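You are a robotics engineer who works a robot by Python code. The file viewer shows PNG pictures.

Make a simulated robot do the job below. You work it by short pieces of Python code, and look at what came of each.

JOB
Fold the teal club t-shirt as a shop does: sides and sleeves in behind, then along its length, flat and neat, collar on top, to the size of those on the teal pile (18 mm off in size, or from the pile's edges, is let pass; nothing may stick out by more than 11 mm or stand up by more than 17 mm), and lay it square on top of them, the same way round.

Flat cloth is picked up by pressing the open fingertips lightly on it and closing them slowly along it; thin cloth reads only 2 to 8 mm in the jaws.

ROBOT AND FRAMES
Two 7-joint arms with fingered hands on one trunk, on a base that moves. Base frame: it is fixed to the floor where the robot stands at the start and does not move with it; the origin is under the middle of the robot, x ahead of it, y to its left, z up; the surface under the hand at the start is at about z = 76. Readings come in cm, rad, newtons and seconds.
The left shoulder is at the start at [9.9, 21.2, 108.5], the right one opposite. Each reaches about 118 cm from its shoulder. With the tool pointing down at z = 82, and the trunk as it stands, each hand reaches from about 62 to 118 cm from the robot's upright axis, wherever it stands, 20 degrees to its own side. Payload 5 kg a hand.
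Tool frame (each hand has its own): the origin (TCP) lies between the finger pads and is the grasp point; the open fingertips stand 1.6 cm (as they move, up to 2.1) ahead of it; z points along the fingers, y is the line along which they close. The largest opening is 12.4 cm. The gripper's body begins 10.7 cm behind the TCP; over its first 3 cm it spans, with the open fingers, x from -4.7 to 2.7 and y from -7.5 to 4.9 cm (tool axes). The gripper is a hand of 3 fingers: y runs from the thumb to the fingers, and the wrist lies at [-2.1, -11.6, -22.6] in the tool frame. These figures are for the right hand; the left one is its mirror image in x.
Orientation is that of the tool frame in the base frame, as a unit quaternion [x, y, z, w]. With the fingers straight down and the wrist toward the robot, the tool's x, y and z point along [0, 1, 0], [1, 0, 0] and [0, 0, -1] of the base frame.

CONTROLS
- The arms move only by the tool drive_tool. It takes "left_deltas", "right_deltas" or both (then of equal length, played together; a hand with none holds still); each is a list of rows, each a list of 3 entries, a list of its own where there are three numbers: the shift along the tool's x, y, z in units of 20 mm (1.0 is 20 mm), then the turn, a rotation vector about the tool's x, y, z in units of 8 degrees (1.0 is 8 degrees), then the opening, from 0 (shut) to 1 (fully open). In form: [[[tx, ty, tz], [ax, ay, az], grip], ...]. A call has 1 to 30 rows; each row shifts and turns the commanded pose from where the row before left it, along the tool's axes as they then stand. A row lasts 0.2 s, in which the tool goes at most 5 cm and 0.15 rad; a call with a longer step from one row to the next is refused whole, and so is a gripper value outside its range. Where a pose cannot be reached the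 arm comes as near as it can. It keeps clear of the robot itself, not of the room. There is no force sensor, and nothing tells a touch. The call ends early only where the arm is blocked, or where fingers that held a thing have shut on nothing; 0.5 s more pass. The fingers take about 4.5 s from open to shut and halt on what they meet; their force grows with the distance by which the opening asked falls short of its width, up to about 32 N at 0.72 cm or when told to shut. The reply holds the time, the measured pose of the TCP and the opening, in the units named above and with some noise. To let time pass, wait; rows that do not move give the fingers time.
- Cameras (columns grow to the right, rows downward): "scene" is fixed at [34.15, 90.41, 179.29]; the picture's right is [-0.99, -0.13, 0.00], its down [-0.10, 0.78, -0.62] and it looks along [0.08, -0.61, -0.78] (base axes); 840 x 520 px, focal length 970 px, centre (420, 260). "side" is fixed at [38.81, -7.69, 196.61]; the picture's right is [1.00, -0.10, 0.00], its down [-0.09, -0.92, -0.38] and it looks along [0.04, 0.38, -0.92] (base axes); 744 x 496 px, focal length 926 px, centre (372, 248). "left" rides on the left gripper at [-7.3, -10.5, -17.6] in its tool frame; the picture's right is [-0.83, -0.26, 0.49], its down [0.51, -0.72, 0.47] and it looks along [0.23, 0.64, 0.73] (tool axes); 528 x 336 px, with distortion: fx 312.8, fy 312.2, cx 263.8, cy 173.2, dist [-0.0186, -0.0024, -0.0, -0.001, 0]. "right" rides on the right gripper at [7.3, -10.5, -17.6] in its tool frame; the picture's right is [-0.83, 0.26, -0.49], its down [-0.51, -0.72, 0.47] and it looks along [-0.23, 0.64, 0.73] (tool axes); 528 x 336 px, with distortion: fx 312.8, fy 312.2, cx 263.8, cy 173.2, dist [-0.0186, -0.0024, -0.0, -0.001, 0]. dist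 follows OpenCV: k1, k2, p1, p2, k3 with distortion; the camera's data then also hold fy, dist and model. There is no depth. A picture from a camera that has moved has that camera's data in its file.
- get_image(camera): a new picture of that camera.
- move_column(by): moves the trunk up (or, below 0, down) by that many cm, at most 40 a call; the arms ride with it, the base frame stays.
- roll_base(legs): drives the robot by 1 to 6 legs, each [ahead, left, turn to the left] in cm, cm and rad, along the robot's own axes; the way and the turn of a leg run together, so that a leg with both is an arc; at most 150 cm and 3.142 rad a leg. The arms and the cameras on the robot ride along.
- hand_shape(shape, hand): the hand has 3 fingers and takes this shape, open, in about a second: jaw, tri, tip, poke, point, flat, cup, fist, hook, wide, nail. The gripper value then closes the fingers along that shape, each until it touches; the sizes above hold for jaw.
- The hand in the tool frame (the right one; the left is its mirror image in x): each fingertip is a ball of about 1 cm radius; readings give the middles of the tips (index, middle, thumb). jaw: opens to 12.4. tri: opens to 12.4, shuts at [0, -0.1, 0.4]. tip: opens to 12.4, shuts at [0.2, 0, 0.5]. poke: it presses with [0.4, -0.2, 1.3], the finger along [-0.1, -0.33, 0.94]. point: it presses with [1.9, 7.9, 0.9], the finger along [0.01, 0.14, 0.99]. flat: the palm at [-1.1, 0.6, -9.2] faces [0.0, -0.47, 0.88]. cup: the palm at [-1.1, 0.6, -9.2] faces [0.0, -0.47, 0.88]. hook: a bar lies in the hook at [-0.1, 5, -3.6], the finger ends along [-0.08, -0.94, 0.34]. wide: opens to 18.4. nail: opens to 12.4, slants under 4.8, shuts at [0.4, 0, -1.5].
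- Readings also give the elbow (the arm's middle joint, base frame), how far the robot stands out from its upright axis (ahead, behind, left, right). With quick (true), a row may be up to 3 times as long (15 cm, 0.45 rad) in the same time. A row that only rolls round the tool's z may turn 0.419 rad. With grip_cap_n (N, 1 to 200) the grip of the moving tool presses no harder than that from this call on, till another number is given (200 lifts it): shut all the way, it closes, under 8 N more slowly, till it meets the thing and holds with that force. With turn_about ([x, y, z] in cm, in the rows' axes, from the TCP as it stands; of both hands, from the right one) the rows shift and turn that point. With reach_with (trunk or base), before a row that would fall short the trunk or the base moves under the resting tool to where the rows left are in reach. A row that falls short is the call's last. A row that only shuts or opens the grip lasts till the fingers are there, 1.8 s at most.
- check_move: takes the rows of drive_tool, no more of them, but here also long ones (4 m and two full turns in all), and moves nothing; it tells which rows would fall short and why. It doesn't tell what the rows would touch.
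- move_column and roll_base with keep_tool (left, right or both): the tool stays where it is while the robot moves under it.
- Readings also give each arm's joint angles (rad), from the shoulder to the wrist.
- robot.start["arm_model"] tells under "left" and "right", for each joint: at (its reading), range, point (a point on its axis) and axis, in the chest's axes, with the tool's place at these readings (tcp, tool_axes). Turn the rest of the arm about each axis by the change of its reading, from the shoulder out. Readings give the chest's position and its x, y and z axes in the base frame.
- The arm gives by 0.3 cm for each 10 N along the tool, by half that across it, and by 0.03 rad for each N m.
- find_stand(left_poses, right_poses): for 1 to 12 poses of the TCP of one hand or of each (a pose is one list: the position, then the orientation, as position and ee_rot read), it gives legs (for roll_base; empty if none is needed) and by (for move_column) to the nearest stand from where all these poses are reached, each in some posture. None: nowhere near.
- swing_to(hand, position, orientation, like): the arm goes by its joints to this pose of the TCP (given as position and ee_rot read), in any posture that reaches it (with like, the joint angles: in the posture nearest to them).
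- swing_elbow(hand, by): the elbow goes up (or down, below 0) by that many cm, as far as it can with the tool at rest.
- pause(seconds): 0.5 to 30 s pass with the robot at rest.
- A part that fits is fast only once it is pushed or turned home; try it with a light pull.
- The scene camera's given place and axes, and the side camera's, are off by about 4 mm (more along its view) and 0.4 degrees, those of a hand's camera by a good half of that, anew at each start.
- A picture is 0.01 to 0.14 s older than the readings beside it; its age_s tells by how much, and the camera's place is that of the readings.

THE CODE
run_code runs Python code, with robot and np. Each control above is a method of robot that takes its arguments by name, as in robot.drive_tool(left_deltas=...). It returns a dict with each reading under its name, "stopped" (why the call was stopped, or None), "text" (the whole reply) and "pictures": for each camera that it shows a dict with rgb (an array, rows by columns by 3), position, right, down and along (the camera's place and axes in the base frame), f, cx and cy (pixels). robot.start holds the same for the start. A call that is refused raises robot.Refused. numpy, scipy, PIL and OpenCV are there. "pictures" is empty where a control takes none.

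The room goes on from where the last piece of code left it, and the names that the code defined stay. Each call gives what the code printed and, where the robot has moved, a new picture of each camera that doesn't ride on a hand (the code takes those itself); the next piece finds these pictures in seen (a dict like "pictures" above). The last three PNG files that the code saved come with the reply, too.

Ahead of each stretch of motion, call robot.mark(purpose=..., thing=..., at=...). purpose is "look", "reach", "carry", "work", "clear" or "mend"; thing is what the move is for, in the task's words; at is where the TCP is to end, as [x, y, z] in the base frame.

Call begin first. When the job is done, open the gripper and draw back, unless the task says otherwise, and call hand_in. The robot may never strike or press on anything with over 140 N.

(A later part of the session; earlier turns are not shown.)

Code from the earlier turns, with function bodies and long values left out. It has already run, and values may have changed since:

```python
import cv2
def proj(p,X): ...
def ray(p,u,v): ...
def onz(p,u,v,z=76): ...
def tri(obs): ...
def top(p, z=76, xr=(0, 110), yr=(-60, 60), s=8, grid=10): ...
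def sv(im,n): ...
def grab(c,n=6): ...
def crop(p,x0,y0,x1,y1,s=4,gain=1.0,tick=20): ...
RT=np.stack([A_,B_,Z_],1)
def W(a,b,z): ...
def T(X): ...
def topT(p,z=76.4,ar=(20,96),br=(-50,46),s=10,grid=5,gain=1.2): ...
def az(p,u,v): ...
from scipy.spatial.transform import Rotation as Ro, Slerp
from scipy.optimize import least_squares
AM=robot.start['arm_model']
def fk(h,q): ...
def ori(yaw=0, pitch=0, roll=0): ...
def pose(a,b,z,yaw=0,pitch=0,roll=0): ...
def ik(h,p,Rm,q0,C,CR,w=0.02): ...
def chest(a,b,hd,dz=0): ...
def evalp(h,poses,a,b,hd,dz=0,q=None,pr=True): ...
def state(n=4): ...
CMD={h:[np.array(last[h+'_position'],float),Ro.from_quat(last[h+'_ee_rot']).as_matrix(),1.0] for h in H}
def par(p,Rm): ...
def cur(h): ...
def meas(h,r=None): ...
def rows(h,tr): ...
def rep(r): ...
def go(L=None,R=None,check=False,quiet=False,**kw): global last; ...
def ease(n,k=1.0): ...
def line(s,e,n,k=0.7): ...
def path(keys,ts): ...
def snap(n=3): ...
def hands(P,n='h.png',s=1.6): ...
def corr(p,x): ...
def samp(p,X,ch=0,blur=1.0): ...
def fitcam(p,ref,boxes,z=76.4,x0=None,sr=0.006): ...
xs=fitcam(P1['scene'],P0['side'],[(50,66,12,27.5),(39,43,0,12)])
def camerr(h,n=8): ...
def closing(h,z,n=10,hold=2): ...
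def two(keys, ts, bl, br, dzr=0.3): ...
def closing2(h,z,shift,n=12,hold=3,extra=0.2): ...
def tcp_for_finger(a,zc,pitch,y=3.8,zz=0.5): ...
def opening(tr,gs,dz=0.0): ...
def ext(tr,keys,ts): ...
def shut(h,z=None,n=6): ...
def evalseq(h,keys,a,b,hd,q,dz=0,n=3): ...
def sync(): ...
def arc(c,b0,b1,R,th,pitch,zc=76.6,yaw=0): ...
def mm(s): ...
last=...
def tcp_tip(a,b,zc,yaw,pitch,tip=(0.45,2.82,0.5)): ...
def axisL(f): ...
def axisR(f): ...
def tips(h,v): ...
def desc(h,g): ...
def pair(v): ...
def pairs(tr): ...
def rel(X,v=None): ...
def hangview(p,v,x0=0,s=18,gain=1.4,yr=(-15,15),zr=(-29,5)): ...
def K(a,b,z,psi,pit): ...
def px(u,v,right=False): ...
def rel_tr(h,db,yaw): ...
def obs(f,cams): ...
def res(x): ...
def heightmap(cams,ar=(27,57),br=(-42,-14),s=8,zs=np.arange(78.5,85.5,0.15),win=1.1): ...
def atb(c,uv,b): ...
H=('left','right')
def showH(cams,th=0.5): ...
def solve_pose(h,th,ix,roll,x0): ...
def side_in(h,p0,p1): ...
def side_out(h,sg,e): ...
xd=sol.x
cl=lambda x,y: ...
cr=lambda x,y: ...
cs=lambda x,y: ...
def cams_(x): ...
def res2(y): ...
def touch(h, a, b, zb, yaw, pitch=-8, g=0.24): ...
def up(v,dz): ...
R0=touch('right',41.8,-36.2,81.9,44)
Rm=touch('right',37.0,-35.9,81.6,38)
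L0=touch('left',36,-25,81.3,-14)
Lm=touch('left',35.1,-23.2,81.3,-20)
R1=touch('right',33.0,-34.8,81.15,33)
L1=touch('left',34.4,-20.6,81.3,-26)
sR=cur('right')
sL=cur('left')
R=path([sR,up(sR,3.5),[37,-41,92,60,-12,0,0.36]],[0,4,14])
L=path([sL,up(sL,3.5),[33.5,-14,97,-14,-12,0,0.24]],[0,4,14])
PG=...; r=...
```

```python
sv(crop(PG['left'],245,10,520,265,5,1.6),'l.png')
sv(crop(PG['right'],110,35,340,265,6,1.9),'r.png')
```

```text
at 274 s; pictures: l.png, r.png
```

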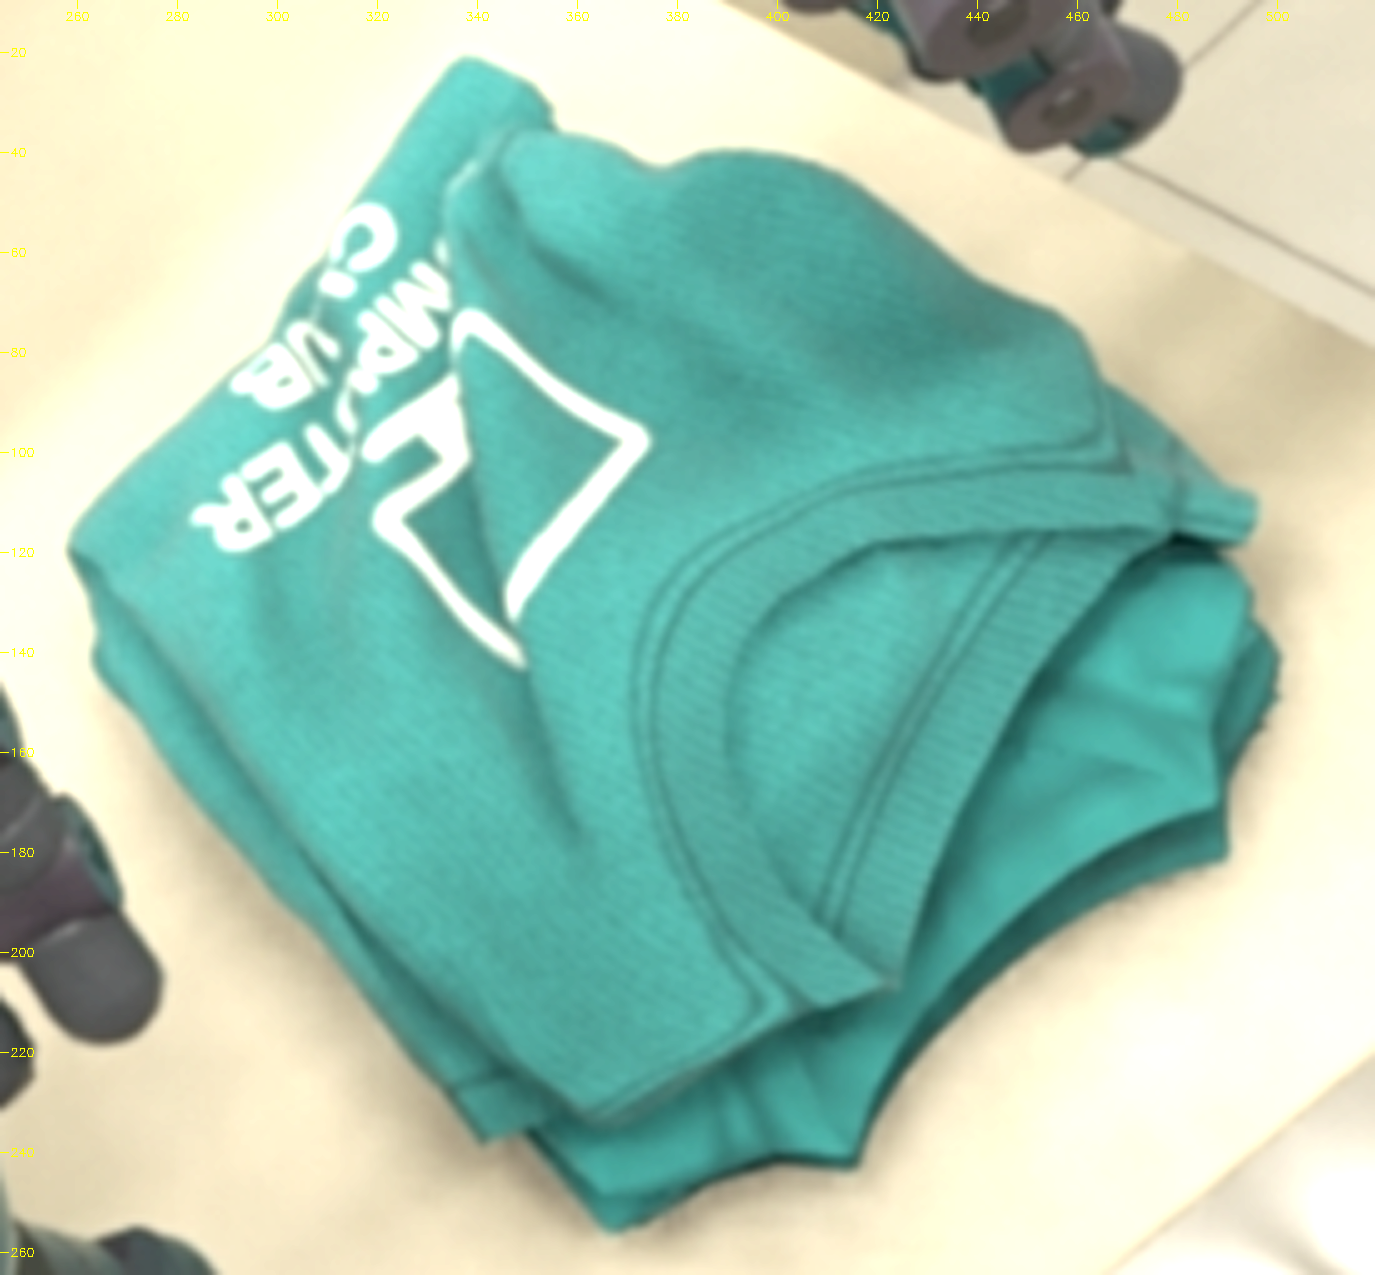

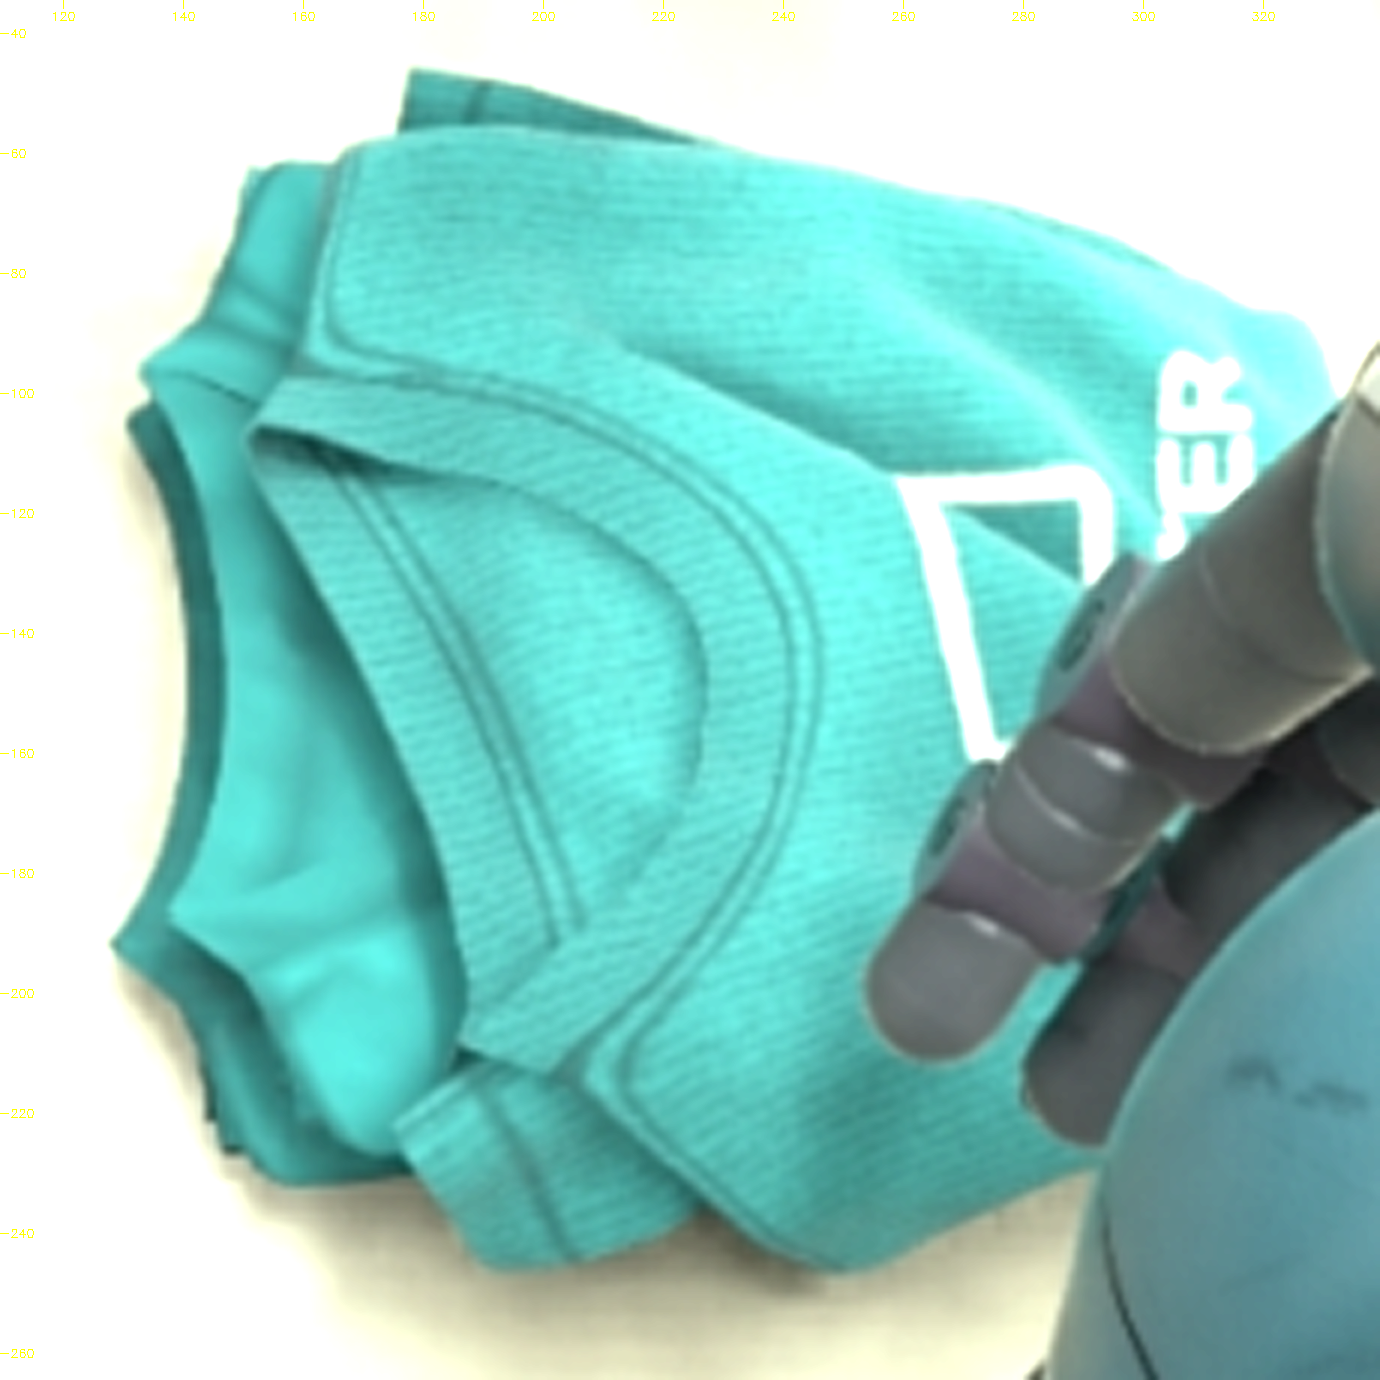

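```python
ims=[]
for n in [0,30,32,34,35,36,37,38,39,40,41,42]:
    p=globals()['P%d'%n]
    if 'side' in p:
        im=cv2.resize(p['side']['rgb'][120:496,150:650],(400,300)); im=np.ascontiguousarray(np.clip(im*1.3,0,255).astype(np.uint8)); cv2.putText(im,str(n),(5,20),0,0.7,(255,255,0),2); ims.append(im)
while len(ims)%4: ims.append(np.zeros_like(ims[0]))
sv(np.vstack([np.hstack(ims[i:i+4]) for i in range(0,len(ims),4)]),'o.png')
cl=lambda x,y:(245+x/5-.5,10+y/5-.5); cr=lambda x,y:(110+x/6-.5,35+y/6-.5); cs=lambda x,y:(310+x/6-.5,30+y/6-.5)
S=corr(PG['scene'],xs)
F={'colL':((898,985),(246,432),(1112,470)),'hemL':((484,1143),(412,69),(1045,730)),'monFL':((383,522),(1092,482),None),'R':((232,543),(1172,362),(380,592)),'pileR':((1220,805),(168,915),(1076,338)),'pileR2':((1228,857),(110,942),(1105,400)),'pileL':((858,1165),(140,372),(1190,628))}
X2={'colR':((1172,528),(462,1040),None),'neckR':((1112,450),(600,1080),None),'shR':((1075,325),(850,1272),(740,158)),'hemR in':((1245,545),(394,1122),None),'hemR out':((1255,495),(495,1270),None),'neckL':((775,1010),(320,345),(1088,535)),'shL':((590,1118),(345,150),(1082,685)),'farR':((465,58),None,(30,255))}
def cams_(x): return corr(PG['left'],x[:6]),corr(PG['right'],x[6:]),S
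sol=least_squares(res,np.r_[xd[:6],np.zeros(6)]); xg=sol.x; print(xg.round(4)); cams=cams_(xg); camsG=cams
for n,f in {**F,**X2}.items():
    X,e=tri(obs(f,cams)); print(n,T(X).round(2),np.abs(e).max())
```

```text
[ 0.2095 -0.2991  0.0853 -0.0029 -0.0056  0.0067  0.1882  0.0264  0.1103  0.0029  0.0076 -0.0112]
colL [ 30.87 -25.66  81.41] 0.6
hemL [ 34.07 -17.22  81.29] 1.0
monFL [ 46.72 -25.57  82.96] 0.6
R [ 49.21 -22.55  83.1 ] 0.5
pileR [ 29.87 -33.49  78.59] 0.3
pileR2 [ 29.09 -33.39  76.49] 0.7
pileL [ 29.23 -22.85  78.4 ] 1.1
colR [ 34.09 -36.42  81.58] 0.0
neckR [ 36.24 -37.14  81.58] 0.8
shR [ 39.06 -39.73  81.13] 14.8
hemR in [ 33.14 -37.5   80.42] 0.5
hemR out [ 34.73 -39.76  78.14] 4.7
neckL [ 32.04 -23.62  81.32] 1.6
shL [ 32.89 -19.13  80.87] 2.1
farR [ 56.29 -36.72  82.24] 0.1
at 274 s; pictures: o.png
```

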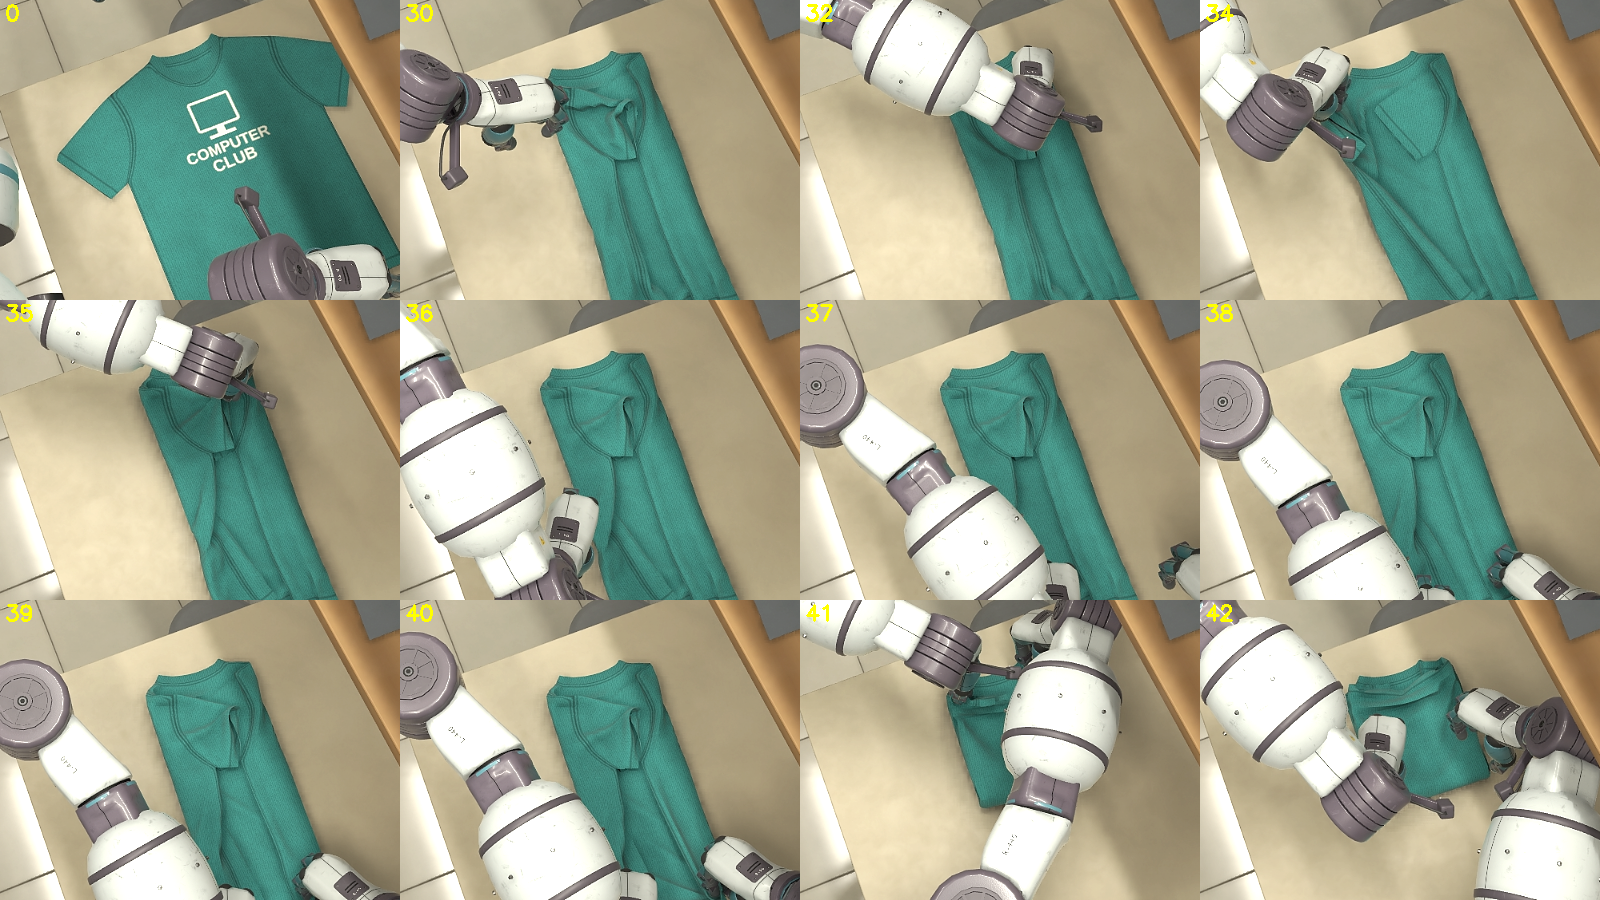

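```python
print({k:(v if k not in('text','pictures') else '') for k,v in last.items() if 'base' in k or 'chest' in k or 'column' in k or 'trunk' in k})
print(np.round(AM['right']['range'],2))
qL=np.array(last['left_joint angles']); qR=np.array(last['right_joint angles'])
for pit in(45,35):
    kL=[cur('left')[:6],[26,-20,86,-18,pit,0],[32.5,-22,81.8,-18,pit,0],[30.5,-19.5,85,-18,pit,0],[26,-18,83,-18,pit,0]]
    kR=[cur('right')[:6],[28,-36,86,18,pit,0],[35,-34.6,81.8,18,pit,0],[29,-32,85,18,pit,0],[25,-33,83,18,pit,0]]
    for ba,bb,hd in((-43,-6,11.6),(-50,-7.5,11.6),(-55,-8.5,11.6),(-50,-20,5),(-55,-25,0)):
        print(pit,ba,bb,hd,'L',evalseq('left',kL,ba,bb,hd,qL)[1],'| R',evalseq('right',kR,ba,bb,hd,qR)[1])
print(robot.find_stand(left_poses=[pose(*k) for k in kL[1:]],right_poses=[pose(*k) for k in kR[1:]]))
```

```text
{'trunk travel left (down, up)': [-27.3, 29.0], 'chest position': [-13.83, -4.35, 109.64], 'chest axes': [[0.7088, 0.3845, -0.5914], [-0.4768, 0.879, -0.0001], [0.5198, 0.282, 0.8064]]}
[[-1.15  2.97]
 [-0.4   2.57]
 [-2.57  2.57]
 [ 0.03  2.51]
 [-2.86  2.86]
 [-2.01  2.01]
 [-3.    3.  ]]
45 -43 -6 11.6 L 0.53/j1 0.40/j3 0.60/j1 0.50/j3 0.40/j3 | R 0.65/j0 0.15/j2 0.36/j3 0.18/j3 0.13/j3
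45 -50 -7.5 11.6 L 0.48/j1 0.54/j3 0.60/j1 0.65/j3 0.54/j3 | R 0.66/j0 0.32/j3 0.50/j3 0.31/j3 0.25/j3
45 -55 -8.5 11.6 L 0.42/j1 0.65/j3 0.58/j1 0.65/j1 0.65/j3 | R 0.66/j5 0.42/j3 0.62/j3 0.42/j3 0.35/j3
45 -50 -20 5 L 0.58/j5 0.35/j3 0.56/j3 0.47/j3 0.37/j3 | R 0.67/j0 0.28/j3 0.49/j3 0.31/j3 0.23/j3
45 -55 -25 0 L 0.59/j5 0.40/j3 0.61/j3 0.52/j3 0.42/j3 | R 0.68/j0 0.44/j3 0.66/j3 0.48/j3 0.39/j3
35 -43 -6 11.6 L 0.53/j1 0.42/j3 0.58/j1 0.52/j3 0.41/j3 | R 0.65/j0 0.19/j3 0.35/j3 0.17/j3 0.11/j3
35 -50 -7.5 11.6 L 0.48/j1 0.56/j3 0.58/j1 0.64/j1 0.56/j3 | R 0.66/j0 0.32/j3 0.51/j3 0.32/j3 0.25/j3
35 -55 -8.5 11.6 L 0.42/j1 0.65/j1 0.56/j1 0.63/j1 0.67/j3 | R 0.66/j5 0.43/j3 0.63/j3 0.43/j3 0.35/j3
35 -50 -20 5 L 0.58/j5 0.37/j3 0.57/j3 0.49/j3 0.38/j3 | R 0.67/j0 0.29/j3 0.49/j3 0.32/j3 0.23/j3
35 -55 -25 0 L 0.59/j5 0.42/j3 0.62/j3 0.54/j3 0.43/j3 | R 0.68/j0 0.46/j3 0.68/j3 0.50/j3 0.40/j3
{'stopped': None, 'text': 'legs: []\nby: 20.0', 'legs': [], 'by': 20.0, 'pictures': {}}
at 274 s; pictures: scene, side
```

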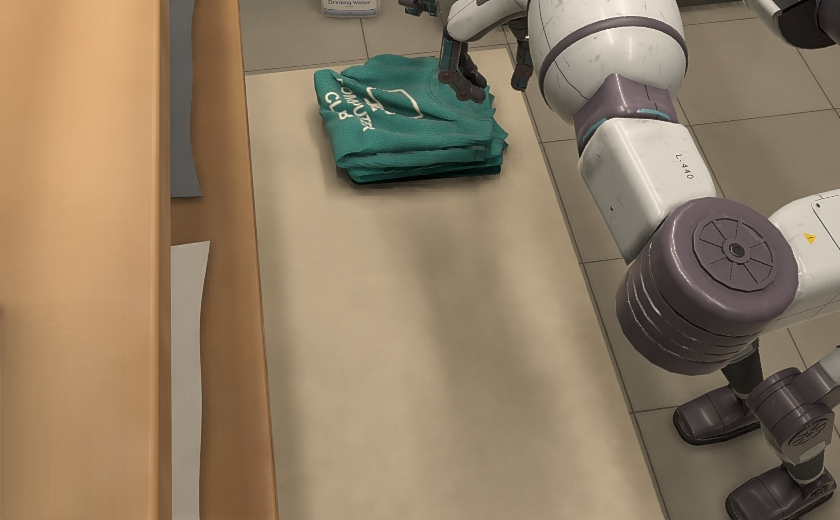

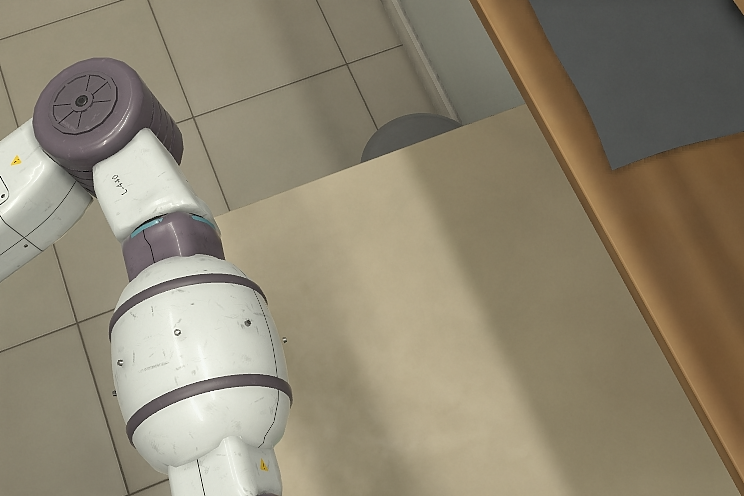

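```python
pit=45
kL=[cur('left')[:6],[27,-20,86,-18,pit,0],[32.5,-22,81.8,-18,pit,0],[30.5,-19.5,85,-18,pit,0],[26,-18,83,-18,pit,0]]
kR=[cur('right')[:6],[28,-36,86,18,pit,0],[35,-34.6,81.8,18,pit,0],[29,-32,85,18,pit,0],[25,-33,83,18,pit,0]]
for ba,dz in((-23.2,20),(-23.2,27),(-33,15),(-33,20)):
    print(ba,dz,'L',evalseq('left',kL,ba,-2,11.6,qL,dz)[1],'| R',evalseq('right',kR,ba,-2,11.6,qR,dz)[1])
print(robot.find_stand(left_poses=[pose(*k) for k in kL[1:]],right_poses=[pose(*k) for k in kR[1:]]))
print(last['text'])
print(robot.start['text'][:1500])
```

```text
-23.2 20 L 0.51/j3 0.35/j5 0.57/j1 0.46/j3 0.42/j3 | R 0.46/j3 0.24/j3 0.37/j3 0.22/j3 0.24/j3
-23.2 27 L 0.54/j3 0.46/j5 0.57/j1 0.59/j3 0.56/j3 | R 0.51/j3 0.38/j3 0.52/j3 0.36/j3 0.39/j3
-33 15 L 0.53/j1 0.46/j3 0.54/j1 0.53/j3 0.46/j3 | R 0.67/j3 0.26/j3 0.41/j3 0.24/j3 0.23/j3
-33 20 L 0.53/j1 0.54/j3 0.54/j1 0.61/j3 0.55/j3 | R 0.70/j3 0.34/j3 0.50/j3 0.33/j3 0.33/j3
{'stopped': None, 'text': 'legs: []\nby: 10.0', 'legs': [], 'by': 10.0, 'pictures': {}}
time_s: 273.7
left_position: [36.23, -3.57, 96.88]
left_ee_rot: [0.688, 0.718, -0.076, -0.072]
left_gripper_width: 2.99
left_shape: jaw
left_fingertips: [[-0.85, 2.48, 0.5], [1.59, 2.55, 0.53], [0.0, -2.64, 0.28]]
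left_joint angles: [2.339, 0.143, -1.401, 1.991, 1.34, -1.611, 1.386]
left_elbow: [17.49, 40.5, 115.5]
right_position: [47.22, -28.6, 92.04]
right_ee_rot: [0.114, 0.988, -0.104, -0.014]
right_gripper_width: 4.37
right_shape: jaw
right_fingertips: [[0.79, 3.14, 0.53], [-1.55, 3.25, 0.46], [-0.06, -3.32, 0.3]]
right_joint angles: [2.491, 1.73, -1.639, 2.089, 1.84, -1.393, -0.473]
right_elbow: [17.12, -66.1, 107.09]
left joints allow a turn about the tool's z of: [3.84, -2.269]
right joints allow a turn about the tool's z of: [1.745, -1.745]
trunk travel left (down, up): [-27.3, 29.0]
robot x, y, heading: [-21.62, -8.55, 0.494]
stands out: [65.0, 30.0, 32.0, 76.0]
chest position: [-13.83, -4.35, 109.64]
chest axes: [[0.7088, 0.3845, -0.5914], [-0.4768, 0.879, -0.0001], [0.5198, 0.282, 0.8064]]
time_s: 0.0
left_position: [40.06, 49.72, 101.17]
left_ee_rot: [0.708, 0.706, -0.001, 0.001]
left_gripper_width: 12.38
left_shape: jaw
left_fingertips: [[-0.9, 7.1, 0.4], [1.66, 7.23, 0.49], [0.01, -7.18, 0.18]]
left_joint angles: [0.199, 1.075, 1.269, 2.428, 1.529, -1.831, 0.391]
left_elbow: [2.61, 64.9, 90.21]
right_position: [59.93, 4.97, 98.78]
right_ee_rot: [0.705, 0.71, 0.001, 0.001]
right_gripper_width: 12.38
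right_shape: jaw
right_fingertips: [[0.91, 7.07, 0.36], [-1.62, 7.17, 0.53], [0.01, -7.27, 0.22]]
right_joint angles: [2.421, 0.506, -1.468, 2.231, 1.206, -1.707, 1.672]
right_elbow: [52.4, -41.3, 118.3]
trunk travel left (down, up): [-27.4, 29.0]
robot x, y, heading: [0.3, 0.03, 0.002]
stands out: [69.0, 30.0, 73.0, 48.0]
chest position: [8.3, -0.0, 109.67]
chest axes: [[0.8066, -0.0001, -0.591], [0.0001, 1.0, 0.0], [0.591, -0.0001, 0.8066]]
at 274 s; pictures: scene, side
```

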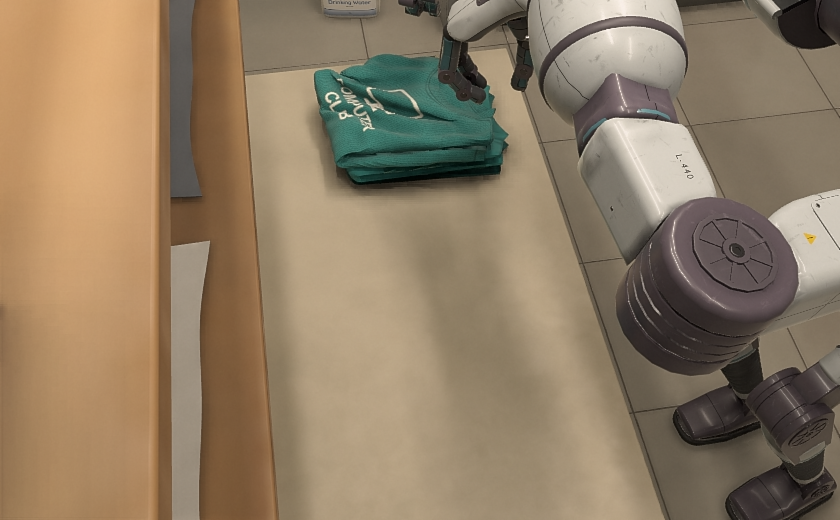

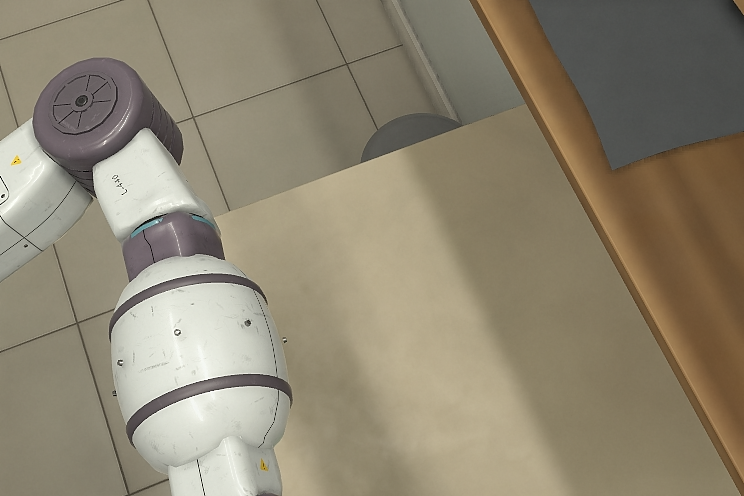

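```python
robot.mark(purpose='mend',thing='teal club t-shirt, go to nip its top half at the collar end',at=list(W(28,-35,83)))
keep={h:CMD[h] for h in H}
r=robot.move_column(by=22,keep_tool='both'); last=r; print(r['text'])
sync()
for h in H: print(cur(h).round(2))
```

```text
time_s: 277.7
left_position: [36.2, -3.6, 96.84]
left_ee_rot: [0.687, 0.719, -0.076, -0.075]
left_gripper_width: 2.99
left_shape: jaw
left_fingertips: [[-0.85, 2.48, 0.5], [1.59, 2.55, 0.53], [0.0, -2.64, 0.28]]
left_joint angles: [1.913, 0.15, -1.754, 1.92, 1.056, -1.318, 1.417]
left_elbow: [13.6, 38.8, 129.09]
right_position: [47.19, -28.6, 91.93]
right_ee_rot: [0.113, 0.988, -0.103, -0.014]
right_gripper_width: 4.37
right_shape: jaw
right_fingertips: [[0.79, 3.14, 0.53], [-1.55, 3.25, 0.46], [-0.06, -3.32, 0.3]]
right_joint angles: [2.171, 1.607, -2.119, 1.962, 1.693, -0.913, -0.586]
right_elbow: [17.89, -65.7, 128.99]
trunk travel left (down, up): [-49.3, 7.0]
robot x, y, heading: [-21.62, -8.55, 0.494]
stands out: [63.0, 26.0, 32.0, 77.0]
chest position: [-18.13, -6.73, 131.19]
chest axes: [[0.8229, 0.4465, -0.3515], [-0.4769, 0.879, 0.0], [0.3089, 0.1676, 0.9362]]
[ 33.64 -13.85  96.84 -14.07 -12.26   0.2    0.24]
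[ 36.98 -40.95  91.93  60.28 -11.93   0.26   0.36]
at 278 s; pictures: scene, side
```

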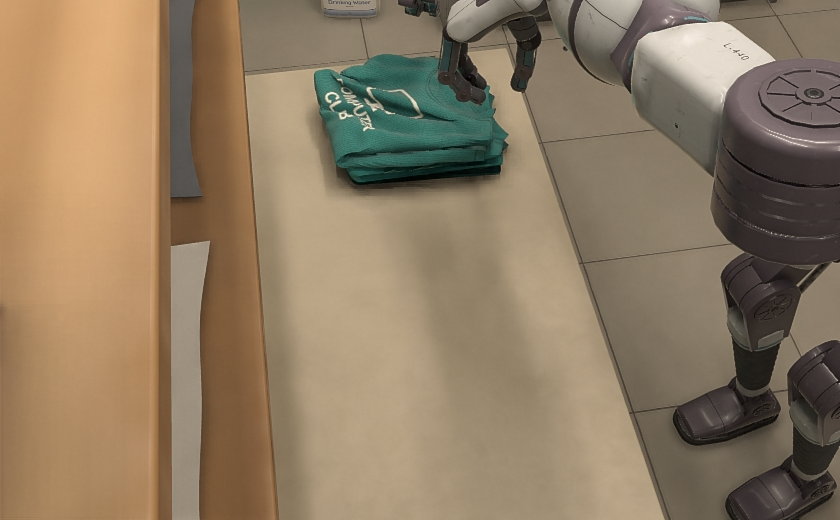

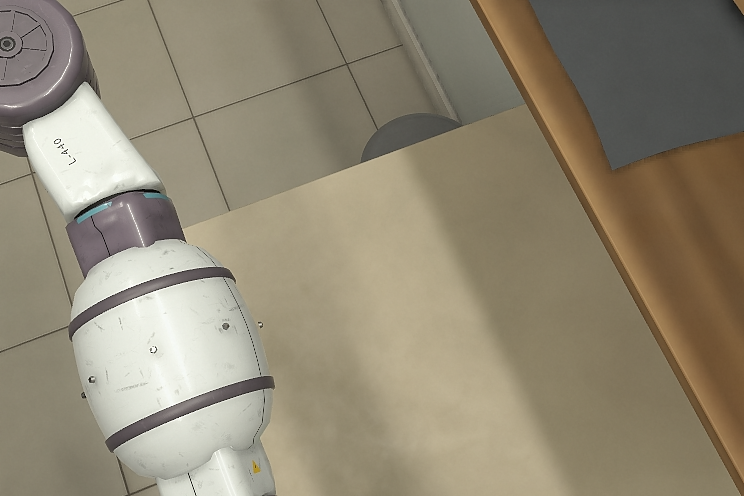

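```python
def thumb_pose(h,a,b,z,yaw,pitch,g,roll=0):
    t=tips(h,[0,0,0,yaw,pitch,roll,g])[2]-0*np.zeros(3)
    Rm=RT.T@ori(yaw,pitch,roll); t=Rm@np.array([0,-(1.1+6.15*g),0.3])
    return np.array([a-t[0],b-t[1],z-t[2],yaw,pitch,roll,g])
Lp=thumb_pose('left',28.0,-21.0,81.2,-17,45,0.28); Rp=thumb_pose('right',29.0,-35.2,81.3,17,45,0.28)
print(Lp.round(1),Rp.round(1))
L=path([cur('left'),[30,-18.5,89,-17,25,0,0.28],Lp],[0,11,20]); R=path([cur('right'),[31,-37,88,30,25,0,0.28],Rp],[0,11,20])
r=go(L,R,check=True)
if 'every row is in reach' in r['text']:
    r=go(L,R)
    PH=snap(8); hands(PH)
    sv(crop(PH['scene'],340,30,580,200,6,1.7),'s.png')
```

```text
[ 29.7 -21.5  83.4 -17.   45.    0.    0.3] [ 30.7 -34.7  83.5  17.   45.    0.    0.3]
every row is in reach
left fingertips at the last pose, as now bent (base frame): [[36.8, -12.9, 84.9], [36.8, -10.5, 84.9], [33.0, -12.1, 81.4]]
right fingertips at the last pose, as now bent (base frame): [[41.1, -22.4, 85.4], [42.5, -24.3, 85.5], [37.7, -25.7, 81.0]]
t 286.2 stopped None
left cmd [ 29.71 -21.52  83.41 -17.    45.     0.     0.28] 
   meas [ 29.64 -21.58  83.5  -16.82  45.23  -0.12] w 3.43 tips [[-0.82, 2.74, 0.45], [1.59, 2.69, 0.44], [-0.03, -2.71, 0.36]] 
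   q [1.34, 0.099, -2.033, 1.922, -0.616, -1.518, 1.773] elb [ 16.  29. 103.]
right cmd [ 30.71 -34.68  83.51  17.    45.     0.     0.28] 
   meas [ 30.72 -34.73  83.59  16.85  44.98  -0.01] w 3.3 tips [[0.85, 2.66, 0.49], [-1.58, 2.76, 0.49], [0.04, -2.79, 0.41]] 
   q [1.545, 1.562, -2.363, 2.159, -1.323, -1.087, 2.499] elb [ -2. -68. 127.]
at 286 s; pictures: scene, side, h.png, s.png
```

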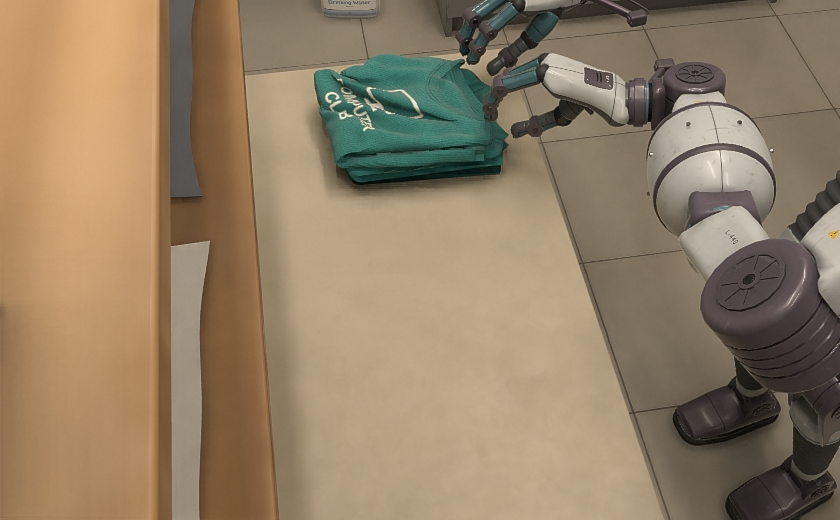

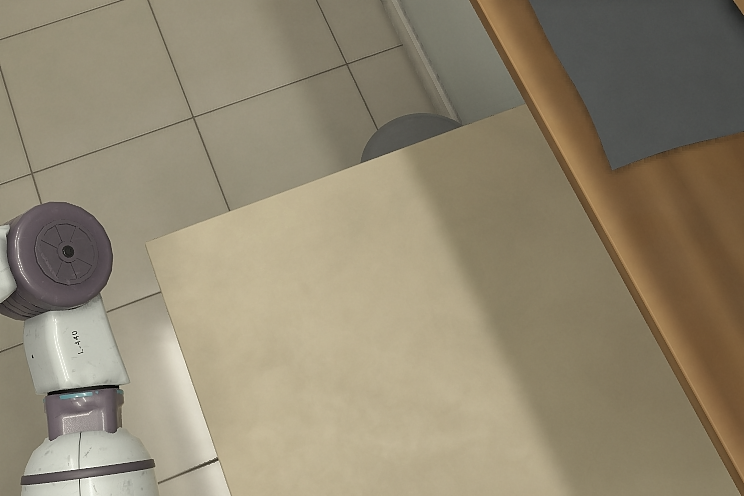

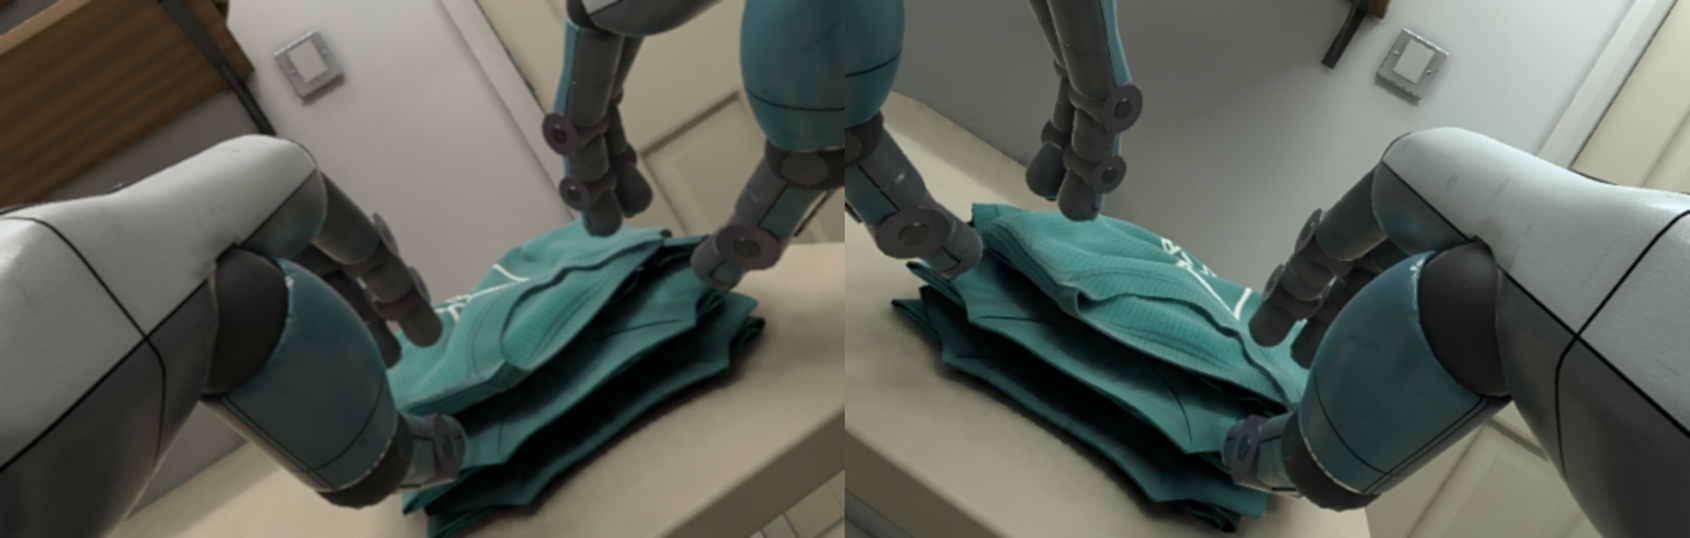

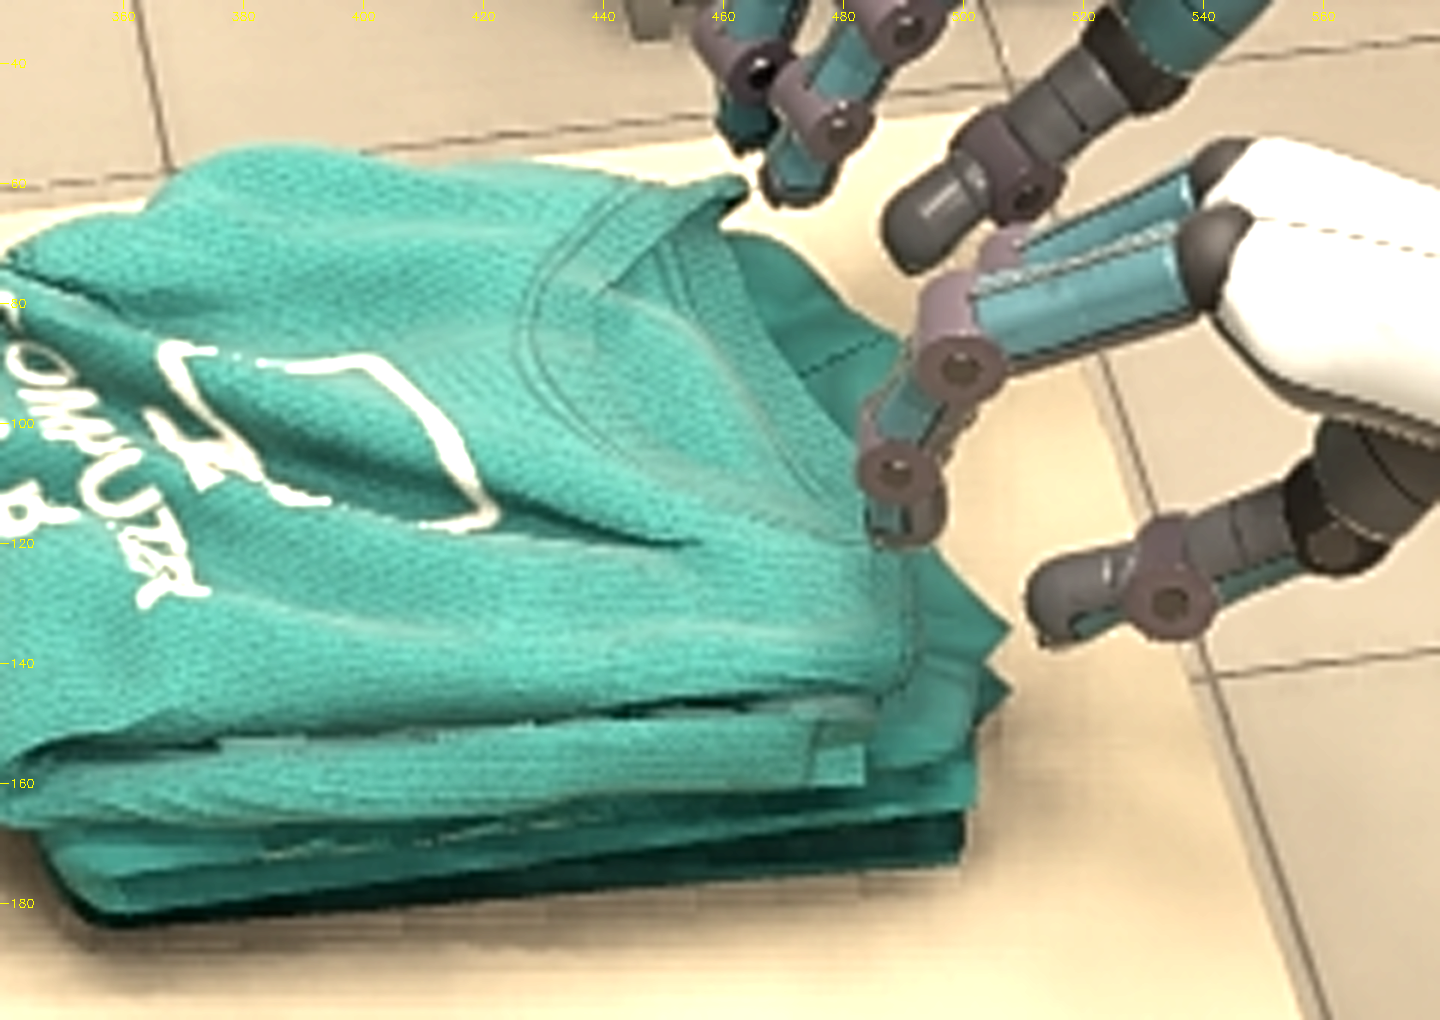

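```python
def front(p,a,br=(-42,-14),zr=(75,88),s=50,gain=2.2):
    ys=br[1]-np.arange(int((br[1]-br[0])*s))/s; zs=zr[1]-np.arange(int((zr[1]-zr[0])*s))/s
    Y,Z=np.meshgrid(ys,zs); uv=np.nan_to_num(proj(p,np.stack([np.full_like(Y,a),Y,Z],-1)@RT.T),nan=-10).astype(np.float32)
    im=cv2.remap(p['rgb'],uv[...,0],uv[...,1],cv2.INTER_CUBIC)
    im=np.ascontiguousarray((np.clip(im/255*gain,0,1)**0.8*255).astype(np.uint8)); ov=im.copy()
    for b in range(br[0],br[1]+1,2):
        c=int((br[1]-b)*s); cv2.line(ov,(c,0),(c,im.shape[0]),(255,255,0),1); cv2.putText(ov,str(b),(c+2,12),0,0.5,(255,255,0),1); cv2.putText(im,str(b),(c+2,12),0,0.5,(255,255,0),1)
    for z in range(zr[0],zr[1]+1):
        rr=int((zr[1]-z)*s); cv2.line(ov,(0,rr),(im.shape[1],rr),(255,255,0),1); cv2.putText(ov,str(z),(2,rr-2),0,0.5,(255,255,0),1); cv2.putText(im,str(z),(2,rr-2),0,0.5,(255,255,0),1)
    return cv2.addWeighted(im,0.8,ov,0.2,0)
sv(np.vstack([front(PH['left'],33),front(PH['right'],33)]),'t.png')
print([T(PH[c]['position']).round(1) for c in H])
S=corr(PH['scene'],xs)
for h in H:
    t=T(np.array(last[h+'_position'])+Ro.from_quat(last[h+'_ee_rot']).as_matrix()@np.array(last[h+'_fingertips'][2])); print(h,t.round(2),[proj(c,W(*t)).round(1) for c in(PH['left'],PH['right'],S)])
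sv(np.hstack([crop(PH['left'],230,110,500,336,3,2.0),crop(PH['right'],10,110,280,336,3,2.0)]),'h.png')
```

```text
[array([  8.4, -22.8,  88.5]), array([  9.7, -33.5,  88.5])]
left [ 28.05 -21.13  81.32] [array([276.1, 275.7]), array([ 61.6, 157.3]), array([519.8, 127.3])]
right [ 29.09 -35.18  81.33] [array([442.7, 158.9]), array([251.7, 276.3]), array([492.8,  64.4])]
at 286 s; pictures: t.png, h.png
```

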